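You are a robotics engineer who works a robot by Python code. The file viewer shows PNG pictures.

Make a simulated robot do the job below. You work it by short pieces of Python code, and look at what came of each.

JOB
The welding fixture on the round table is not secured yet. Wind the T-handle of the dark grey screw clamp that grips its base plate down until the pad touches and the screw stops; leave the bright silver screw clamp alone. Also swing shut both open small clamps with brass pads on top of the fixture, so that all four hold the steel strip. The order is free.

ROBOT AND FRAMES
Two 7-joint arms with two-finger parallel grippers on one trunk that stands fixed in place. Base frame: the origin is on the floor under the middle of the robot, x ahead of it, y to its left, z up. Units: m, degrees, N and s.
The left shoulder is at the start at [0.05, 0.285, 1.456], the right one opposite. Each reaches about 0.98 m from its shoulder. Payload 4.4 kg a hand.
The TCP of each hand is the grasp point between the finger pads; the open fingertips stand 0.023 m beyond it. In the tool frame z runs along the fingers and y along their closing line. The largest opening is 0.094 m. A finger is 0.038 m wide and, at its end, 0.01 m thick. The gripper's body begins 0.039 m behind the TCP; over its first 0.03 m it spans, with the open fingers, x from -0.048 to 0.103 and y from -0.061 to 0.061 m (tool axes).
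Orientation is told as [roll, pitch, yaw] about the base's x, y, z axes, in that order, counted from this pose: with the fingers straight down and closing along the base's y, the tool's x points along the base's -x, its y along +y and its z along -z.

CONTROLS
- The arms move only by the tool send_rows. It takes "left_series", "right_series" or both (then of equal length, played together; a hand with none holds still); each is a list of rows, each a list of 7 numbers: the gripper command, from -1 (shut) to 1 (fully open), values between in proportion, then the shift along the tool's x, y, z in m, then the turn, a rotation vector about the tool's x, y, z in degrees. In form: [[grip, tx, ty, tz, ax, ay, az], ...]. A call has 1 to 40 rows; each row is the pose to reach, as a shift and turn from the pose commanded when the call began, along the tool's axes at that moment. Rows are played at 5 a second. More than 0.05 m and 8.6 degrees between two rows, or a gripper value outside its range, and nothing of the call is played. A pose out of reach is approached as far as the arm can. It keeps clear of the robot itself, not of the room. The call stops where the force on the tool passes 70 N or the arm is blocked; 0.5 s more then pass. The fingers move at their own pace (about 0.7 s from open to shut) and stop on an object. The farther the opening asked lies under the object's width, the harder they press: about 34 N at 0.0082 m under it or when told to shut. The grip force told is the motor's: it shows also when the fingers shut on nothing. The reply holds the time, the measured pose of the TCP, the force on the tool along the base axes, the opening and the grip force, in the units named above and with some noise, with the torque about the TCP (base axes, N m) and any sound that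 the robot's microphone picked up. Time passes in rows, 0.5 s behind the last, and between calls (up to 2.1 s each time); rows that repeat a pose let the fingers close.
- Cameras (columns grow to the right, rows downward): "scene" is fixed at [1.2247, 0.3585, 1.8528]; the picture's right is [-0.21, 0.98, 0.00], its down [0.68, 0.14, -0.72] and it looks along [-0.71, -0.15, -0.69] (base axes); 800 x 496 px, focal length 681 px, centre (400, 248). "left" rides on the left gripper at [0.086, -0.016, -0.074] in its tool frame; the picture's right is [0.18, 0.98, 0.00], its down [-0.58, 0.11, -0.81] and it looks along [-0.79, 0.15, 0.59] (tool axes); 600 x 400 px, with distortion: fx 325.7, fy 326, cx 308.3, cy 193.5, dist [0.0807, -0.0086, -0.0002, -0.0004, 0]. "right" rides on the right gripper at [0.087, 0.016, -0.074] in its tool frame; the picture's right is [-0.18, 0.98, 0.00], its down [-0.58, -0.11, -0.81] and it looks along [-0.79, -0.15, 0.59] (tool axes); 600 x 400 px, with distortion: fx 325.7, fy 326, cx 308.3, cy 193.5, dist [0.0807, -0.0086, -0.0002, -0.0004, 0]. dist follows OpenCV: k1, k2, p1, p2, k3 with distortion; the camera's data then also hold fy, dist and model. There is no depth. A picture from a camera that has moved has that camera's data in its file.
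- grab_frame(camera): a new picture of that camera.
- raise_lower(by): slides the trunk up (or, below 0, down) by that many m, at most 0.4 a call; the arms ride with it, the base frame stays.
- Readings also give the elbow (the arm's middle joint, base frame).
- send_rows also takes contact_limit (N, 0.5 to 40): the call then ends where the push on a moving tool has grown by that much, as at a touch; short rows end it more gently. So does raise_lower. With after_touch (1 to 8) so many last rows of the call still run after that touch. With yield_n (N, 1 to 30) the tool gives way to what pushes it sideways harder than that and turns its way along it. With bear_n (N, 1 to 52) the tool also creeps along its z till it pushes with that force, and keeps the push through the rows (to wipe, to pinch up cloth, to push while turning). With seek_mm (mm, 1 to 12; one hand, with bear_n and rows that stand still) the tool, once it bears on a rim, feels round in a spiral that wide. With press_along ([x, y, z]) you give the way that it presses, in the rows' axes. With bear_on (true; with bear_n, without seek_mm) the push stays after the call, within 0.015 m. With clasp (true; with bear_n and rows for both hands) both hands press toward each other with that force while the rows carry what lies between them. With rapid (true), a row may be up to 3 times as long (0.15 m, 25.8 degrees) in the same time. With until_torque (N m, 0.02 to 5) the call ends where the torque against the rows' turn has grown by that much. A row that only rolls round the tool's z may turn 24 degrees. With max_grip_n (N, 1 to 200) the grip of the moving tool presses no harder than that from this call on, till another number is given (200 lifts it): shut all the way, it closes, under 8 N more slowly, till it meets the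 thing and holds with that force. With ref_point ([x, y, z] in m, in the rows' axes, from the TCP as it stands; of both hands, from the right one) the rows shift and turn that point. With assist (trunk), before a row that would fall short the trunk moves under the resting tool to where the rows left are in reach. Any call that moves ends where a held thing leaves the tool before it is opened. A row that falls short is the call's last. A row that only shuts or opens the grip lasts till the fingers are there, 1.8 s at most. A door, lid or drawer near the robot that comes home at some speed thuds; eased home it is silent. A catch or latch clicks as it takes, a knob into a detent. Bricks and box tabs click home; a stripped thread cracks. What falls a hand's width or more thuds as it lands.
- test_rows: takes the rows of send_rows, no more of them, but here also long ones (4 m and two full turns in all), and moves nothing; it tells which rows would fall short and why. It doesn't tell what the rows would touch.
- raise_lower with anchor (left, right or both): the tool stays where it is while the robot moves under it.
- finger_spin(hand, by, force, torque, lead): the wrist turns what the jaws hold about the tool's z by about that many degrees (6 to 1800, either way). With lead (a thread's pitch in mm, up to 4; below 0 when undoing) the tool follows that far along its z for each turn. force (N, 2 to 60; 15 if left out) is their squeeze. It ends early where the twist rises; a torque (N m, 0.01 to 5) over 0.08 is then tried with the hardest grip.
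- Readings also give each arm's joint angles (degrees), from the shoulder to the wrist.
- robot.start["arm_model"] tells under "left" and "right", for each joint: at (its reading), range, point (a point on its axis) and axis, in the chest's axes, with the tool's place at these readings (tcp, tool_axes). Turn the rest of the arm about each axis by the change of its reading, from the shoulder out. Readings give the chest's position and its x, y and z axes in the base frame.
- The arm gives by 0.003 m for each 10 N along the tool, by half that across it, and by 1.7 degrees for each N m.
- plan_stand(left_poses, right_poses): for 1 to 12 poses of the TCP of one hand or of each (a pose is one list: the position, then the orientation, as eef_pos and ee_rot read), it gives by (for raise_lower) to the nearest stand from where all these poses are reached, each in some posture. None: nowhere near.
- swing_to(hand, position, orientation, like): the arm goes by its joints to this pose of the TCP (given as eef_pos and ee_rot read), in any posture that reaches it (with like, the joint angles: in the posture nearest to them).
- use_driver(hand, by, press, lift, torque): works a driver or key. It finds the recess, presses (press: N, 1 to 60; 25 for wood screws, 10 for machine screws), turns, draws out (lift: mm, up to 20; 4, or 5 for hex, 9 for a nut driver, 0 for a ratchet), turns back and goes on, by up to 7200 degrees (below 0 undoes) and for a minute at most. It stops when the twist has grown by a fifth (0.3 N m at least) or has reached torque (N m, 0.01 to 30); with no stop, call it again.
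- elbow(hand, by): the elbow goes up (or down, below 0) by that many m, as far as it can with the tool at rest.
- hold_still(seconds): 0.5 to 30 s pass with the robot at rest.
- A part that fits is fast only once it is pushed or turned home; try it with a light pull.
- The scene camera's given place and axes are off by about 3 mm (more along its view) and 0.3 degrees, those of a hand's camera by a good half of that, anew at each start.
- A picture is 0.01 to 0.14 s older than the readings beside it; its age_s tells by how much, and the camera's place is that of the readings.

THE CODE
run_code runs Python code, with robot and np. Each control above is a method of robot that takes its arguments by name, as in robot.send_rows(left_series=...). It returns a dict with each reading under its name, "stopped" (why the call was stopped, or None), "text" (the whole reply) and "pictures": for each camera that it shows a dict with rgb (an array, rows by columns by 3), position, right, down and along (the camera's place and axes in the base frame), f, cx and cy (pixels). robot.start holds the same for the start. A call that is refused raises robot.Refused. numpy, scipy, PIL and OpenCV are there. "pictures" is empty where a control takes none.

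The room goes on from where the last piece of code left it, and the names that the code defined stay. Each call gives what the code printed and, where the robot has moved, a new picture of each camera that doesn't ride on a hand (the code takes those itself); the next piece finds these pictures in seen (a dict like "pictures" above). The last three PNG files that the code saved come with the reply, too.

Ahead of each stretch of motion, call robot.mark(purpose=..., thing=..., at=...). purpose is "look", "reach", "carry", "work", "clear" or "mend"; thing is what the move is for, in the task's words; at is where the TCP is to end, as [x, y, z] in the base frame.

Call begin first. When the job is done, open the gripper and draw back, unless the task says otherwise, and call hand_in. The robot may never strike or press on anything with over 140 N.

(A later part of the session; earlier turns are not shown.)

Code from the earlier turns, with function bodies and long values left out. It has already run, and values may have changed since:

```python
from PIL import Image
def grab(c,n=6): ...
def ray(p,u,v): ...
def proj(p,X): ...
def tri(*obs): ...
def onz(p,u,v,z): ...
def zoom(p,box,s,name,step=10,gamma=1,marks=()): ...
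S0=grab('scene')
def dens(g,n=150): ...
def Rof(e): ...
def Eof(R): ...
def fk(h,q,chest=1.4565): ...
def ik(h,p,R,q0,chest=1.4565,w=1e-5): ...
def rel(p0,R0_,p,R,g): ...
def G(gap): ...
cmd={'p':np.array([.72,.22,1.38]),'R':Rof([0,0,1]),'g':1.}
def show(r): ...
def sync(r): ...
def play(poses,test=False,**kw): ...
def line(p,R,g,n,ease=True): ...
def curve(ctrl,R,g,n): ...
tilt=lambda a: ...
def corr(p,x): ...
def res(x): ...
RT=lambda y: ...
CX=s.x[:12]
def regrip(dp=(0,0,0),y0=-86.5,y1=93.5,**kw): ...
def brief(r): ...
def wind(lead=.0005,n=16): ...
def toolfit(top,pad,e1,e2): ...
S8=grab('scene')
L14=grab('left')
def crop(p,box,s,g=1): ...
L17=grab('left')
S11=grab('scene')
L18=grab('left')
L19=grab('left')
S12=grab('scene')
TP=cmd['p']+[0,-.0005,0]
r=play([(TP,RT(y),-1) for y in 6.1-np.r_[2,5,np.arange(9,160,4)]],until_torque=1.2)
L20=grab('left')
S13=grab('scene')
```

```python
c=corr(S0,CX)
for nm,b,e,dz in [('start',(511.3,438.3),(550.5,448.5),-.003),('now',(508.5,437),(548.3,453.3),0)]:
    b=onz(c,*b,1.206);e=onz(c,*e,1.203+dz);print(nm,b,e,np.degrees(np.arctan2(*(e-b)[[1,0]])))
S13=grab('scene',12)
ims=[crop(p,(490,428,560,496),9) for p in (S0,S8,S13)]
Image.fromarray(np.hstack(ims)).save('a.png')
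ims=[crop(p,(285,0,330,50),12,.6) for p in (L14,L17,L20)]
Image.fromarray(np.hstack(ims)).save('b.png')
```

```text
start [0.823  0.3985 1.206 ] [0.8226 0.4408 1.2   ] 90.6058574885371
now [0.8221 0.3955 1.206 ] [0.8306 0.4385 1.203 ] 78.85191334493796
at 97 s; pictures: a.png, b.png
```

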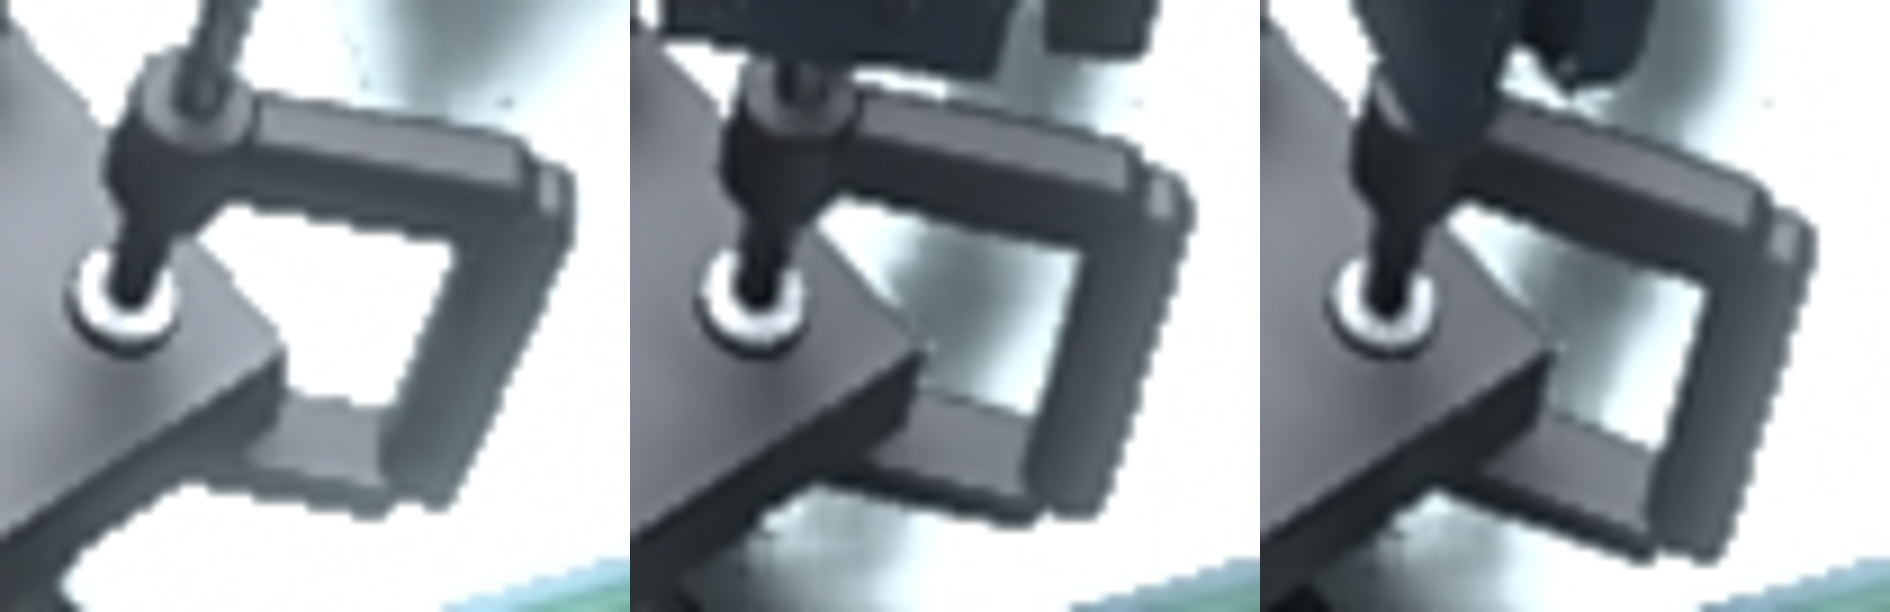

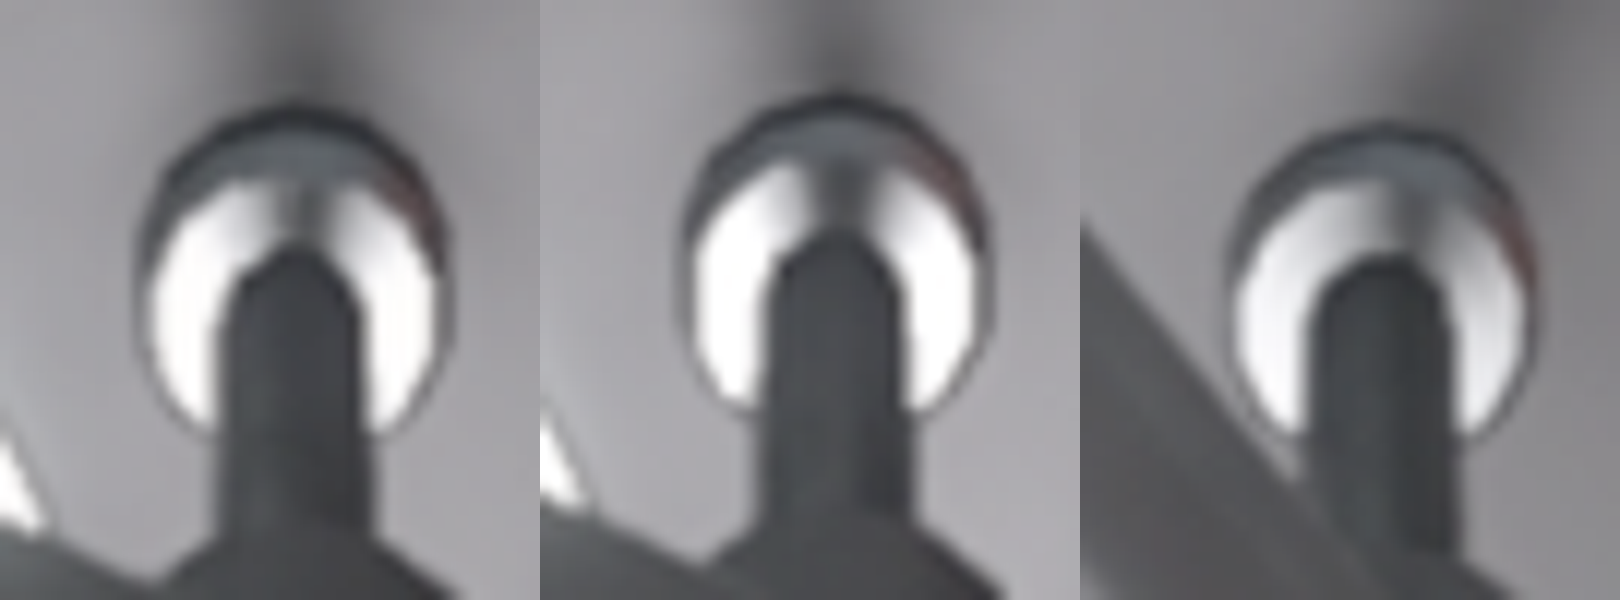

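```python
y0=float(Eof(cmd['R'])[2]);print(y0)
r=regrip((0,0,0),y0=y0,y1=34);brief(r)
TP=cmd['p'].copy()
if not r['stopped'] and r['left_finger_gap']<.009:
    r=play([(TP,RT(y),-1) for y in 34-np.r_[2,5,9,np.arange(14,125,5.5)]],until_torque=1.4);brief(r)
L21=grab('left');zoom(corr(L21,CX),(150,0,450,200),4,'a.png',step=10,gamma=.7)
S14=grab('scene');zoom(S14,(450,380,590,496),8,'b.png')
```

```text
-150.89999999999998
100.3 None [0.825, 0.3955, 1.2556] [0.2, 0.0, 34.1] F [-0.2, -1.6, 0.9] M [-0.03, -0.03, -0.02] 0.0059 33.7 []
101.6 stopped in row 4 (left hand): the torque grew by the amount asked; the commanded pose is now the measured one [0.8248, 0.3954, 1.2556] [-0.1, 0.0, 30.3] F [-0.1, -0.7, -0.2] M [0.04, 0.0, 1.1] 0.0068 34.2 []
at 102 s; pictures: scene, a.png, b.png
```

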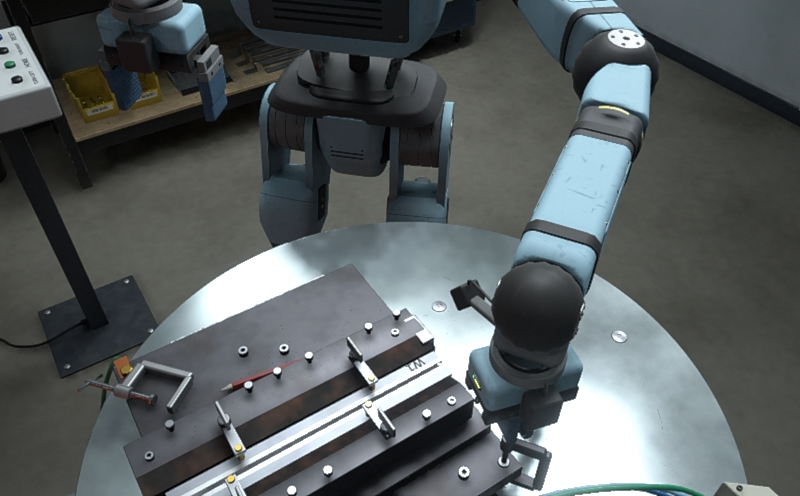

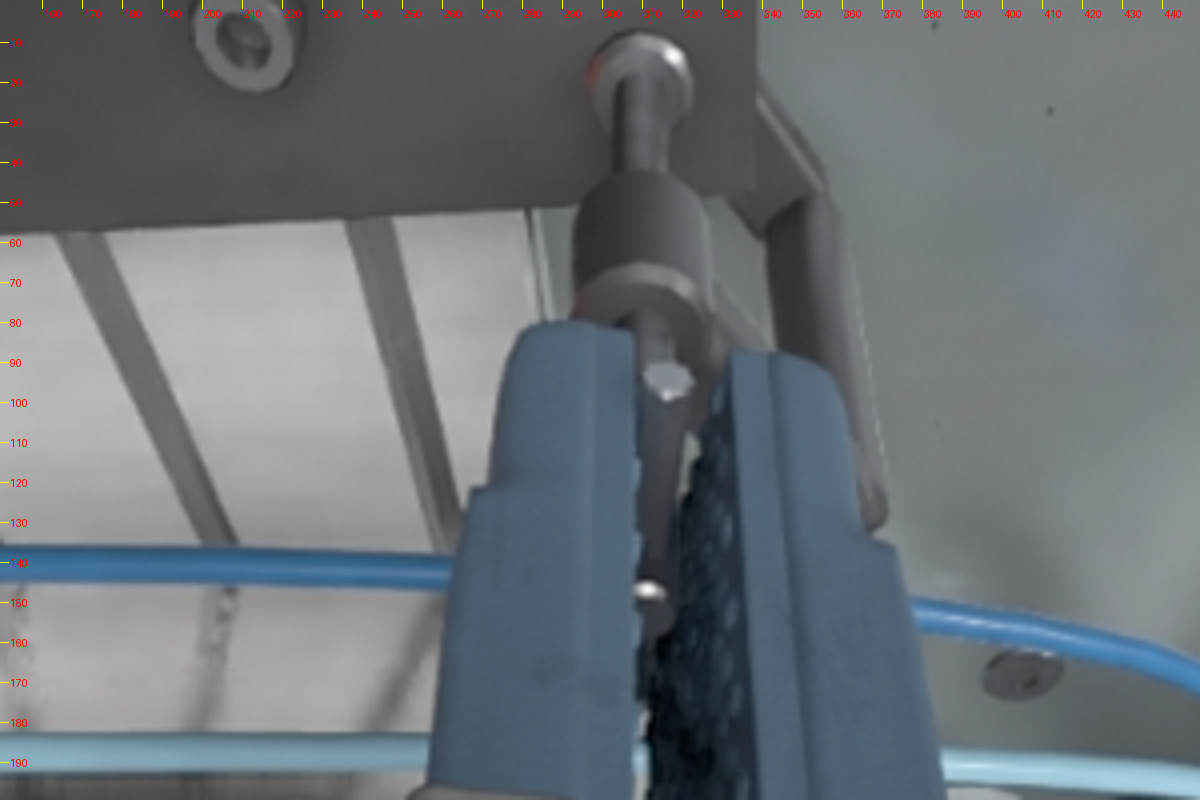

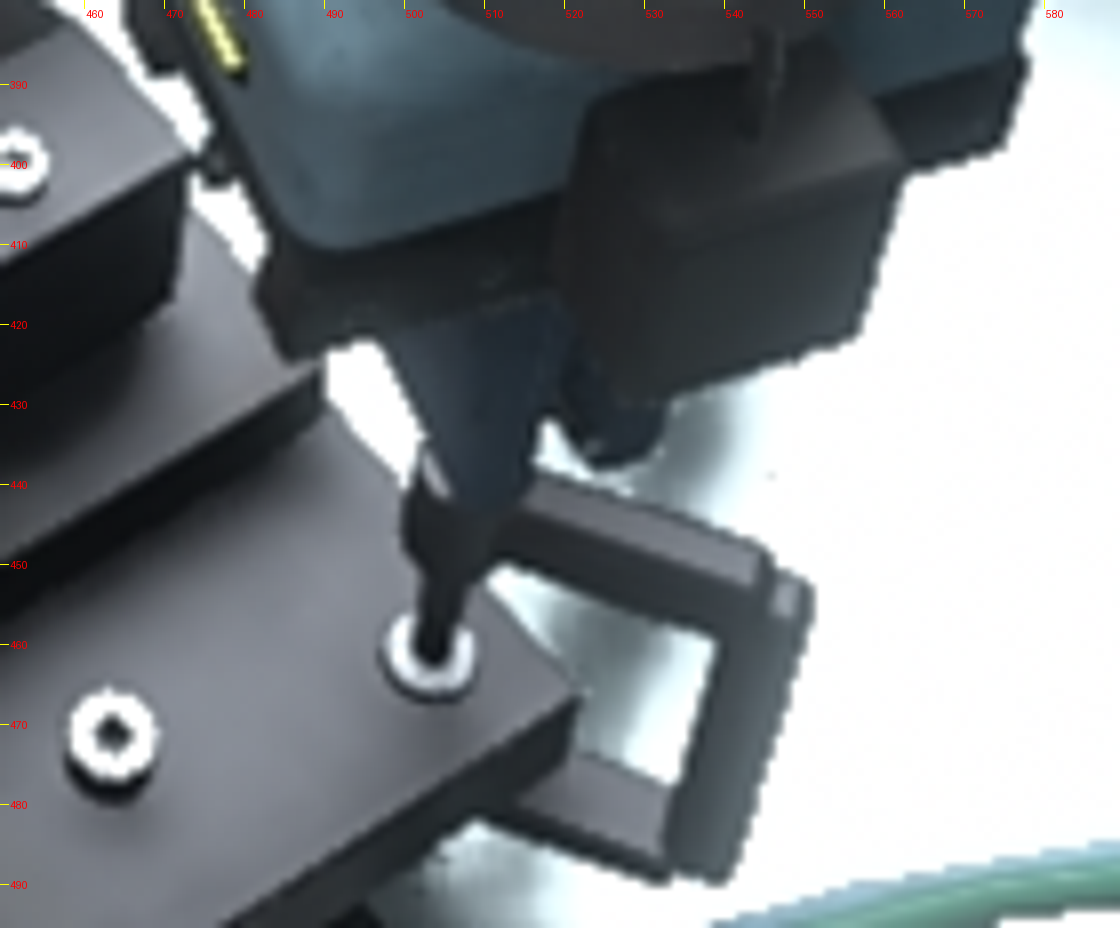

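```python
end=np.array([.70,.43,1.39])
robot.mark(purpose='clear',thing='T-handle of the dark grey screw clamp',at=list(end))
p0=cmd['p'].copy()
ps=[(p0,cmd['R'],G(.035))]+curve([p0+[0,0,.07],p0+[-.03,.01,.12],end],cmd['R'],1,9)
r=play(ps);brief(r)
S15=grab('scene',10);zoom(S15,(60,280,580,496),3,'a.png',step=20)
d=np.abs(S15['rgb'].astype(int)-S0['rgb']).clip(0,85).astype(np.uint8)*3
Image.fromarray(d).resize((1600,992)).save('b.png')
L22=grab('left');zoom(L22,(0,0,600,260),3,'c.png',step=20,gamma=.8)
```

```text
104.7 None [0.7032, 0.4326, 1.3883] [-0.1, 0.0, 28.4] F [0.3, 0.3, -0.4] M [-0.01, 0.01, 0.0] 0.0939 0.0 []
at 105 s; pictures: scene, a.png, b.png, c.png
```

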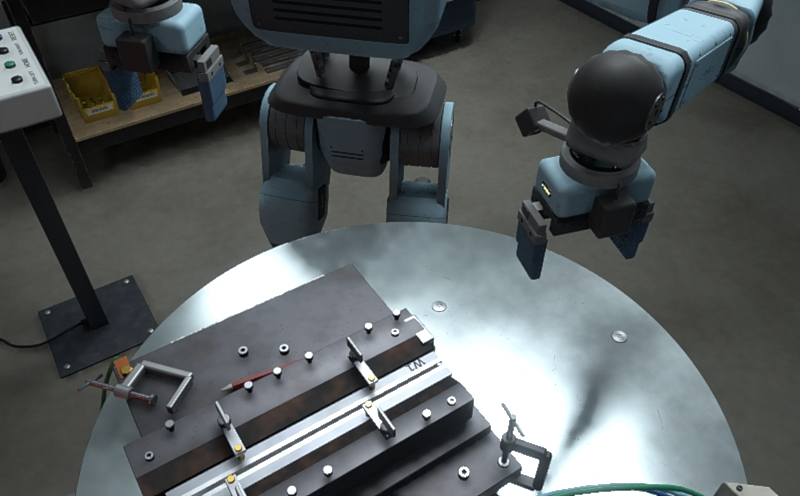

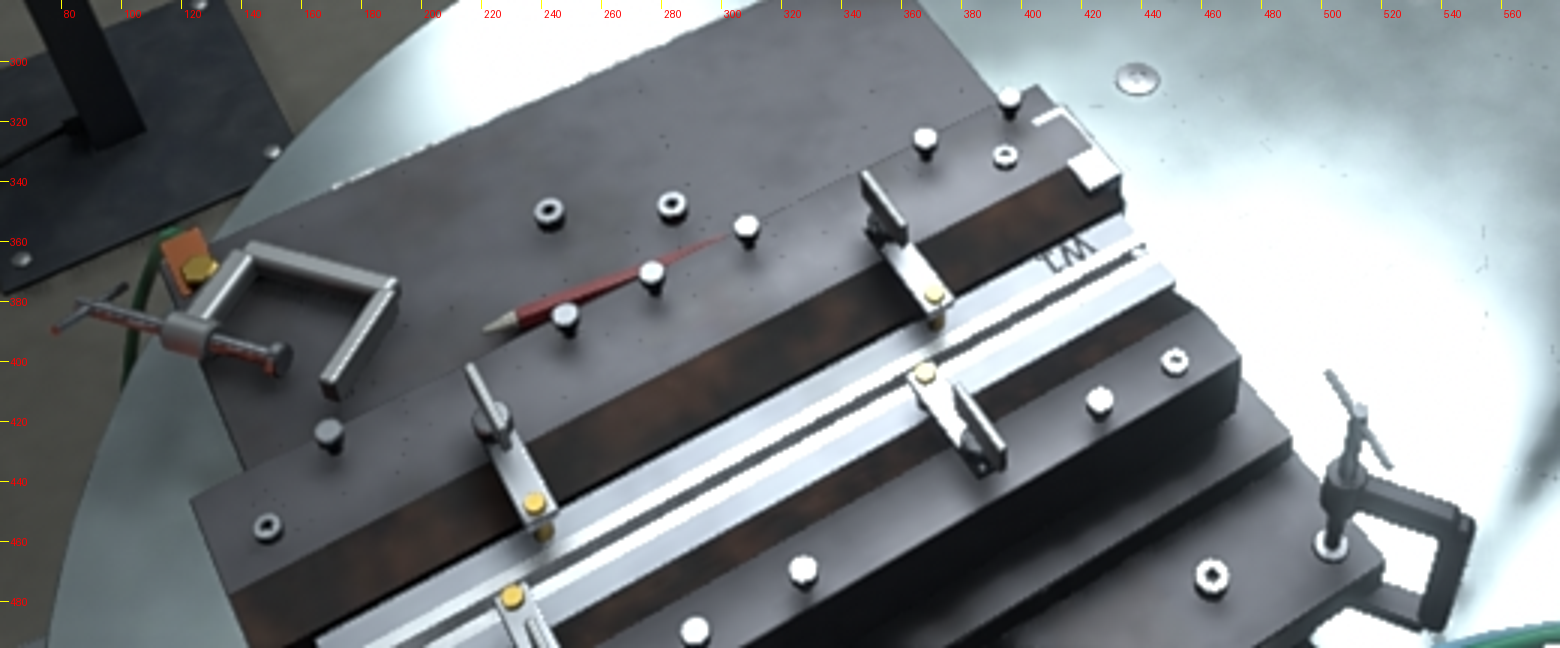

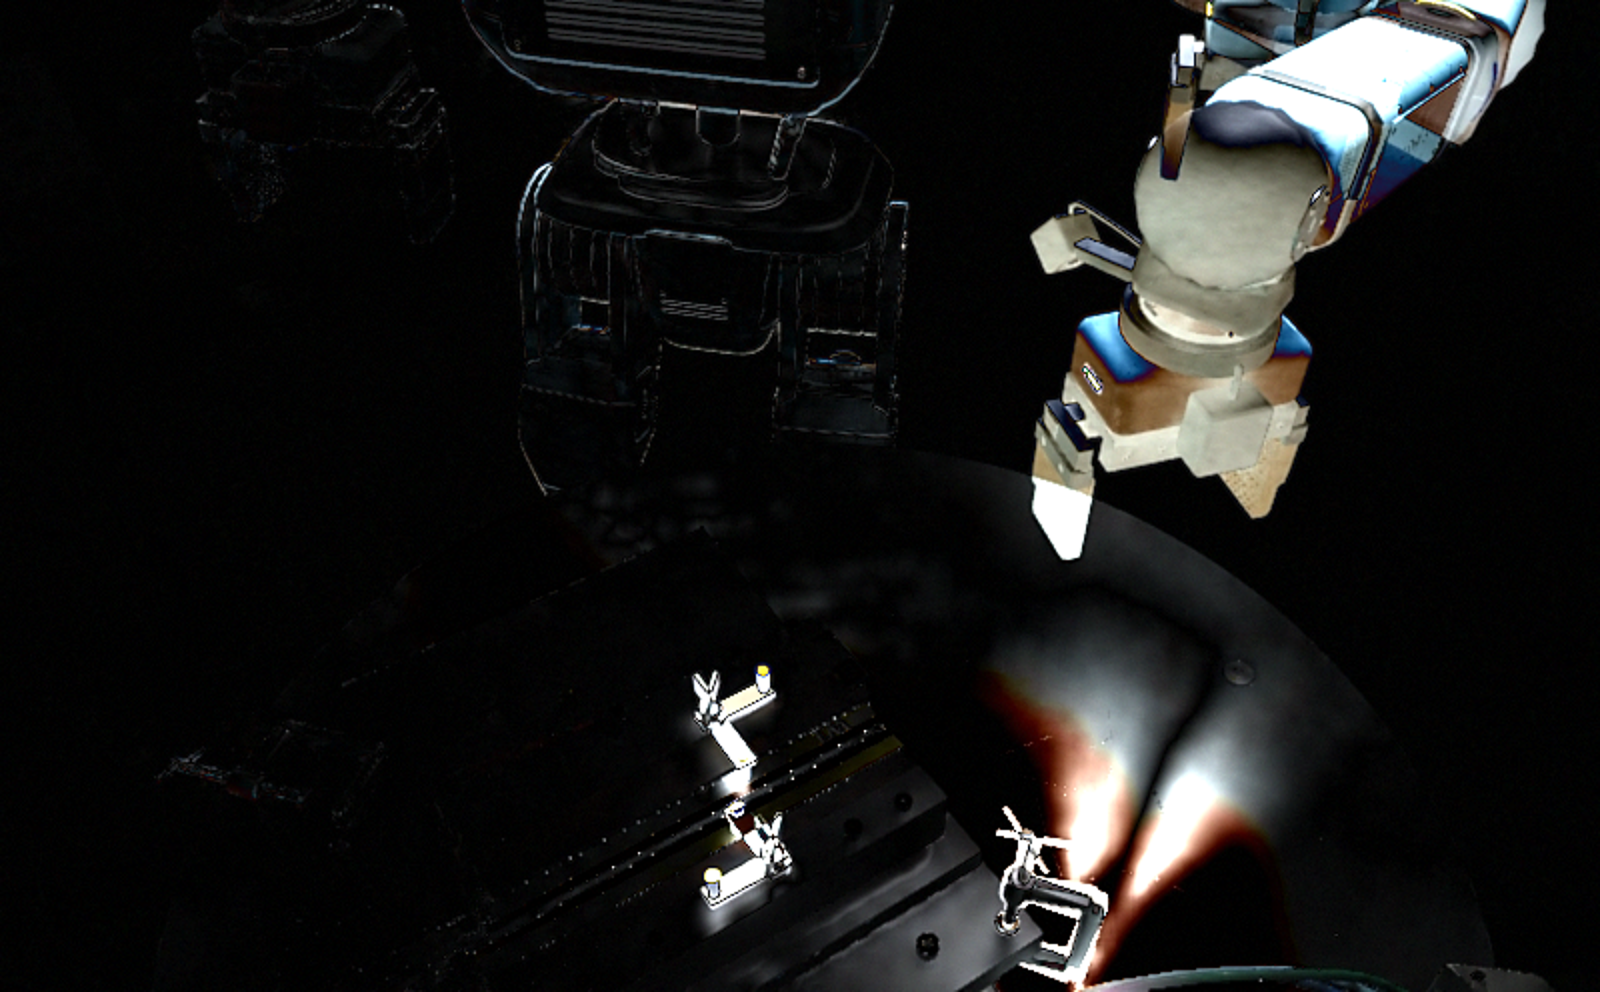

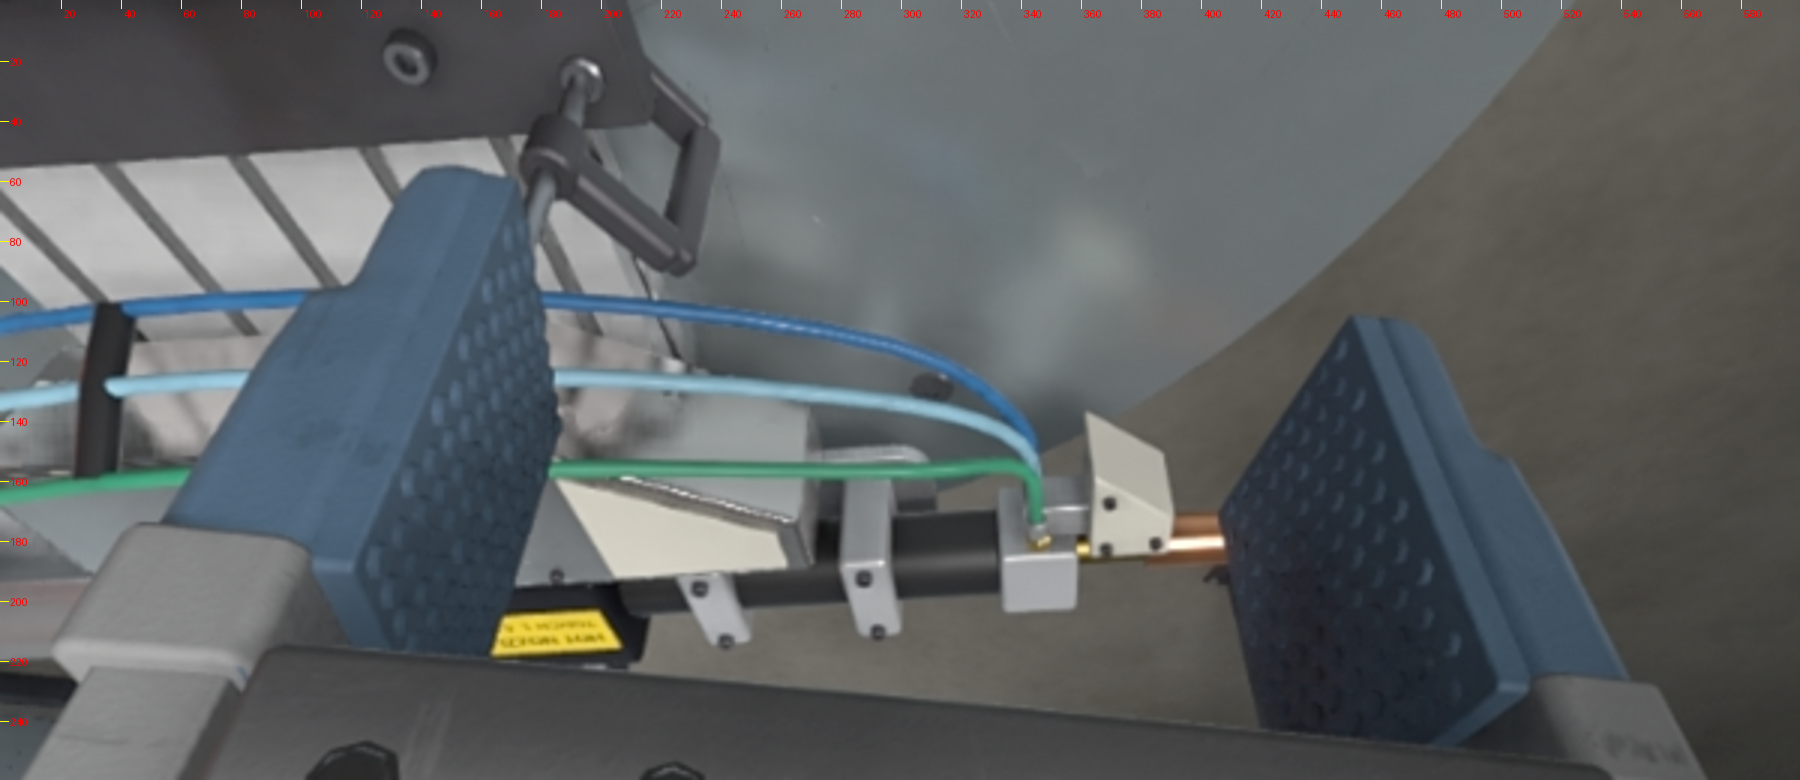

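Request:
hand_in()

```text
Handed in.
```

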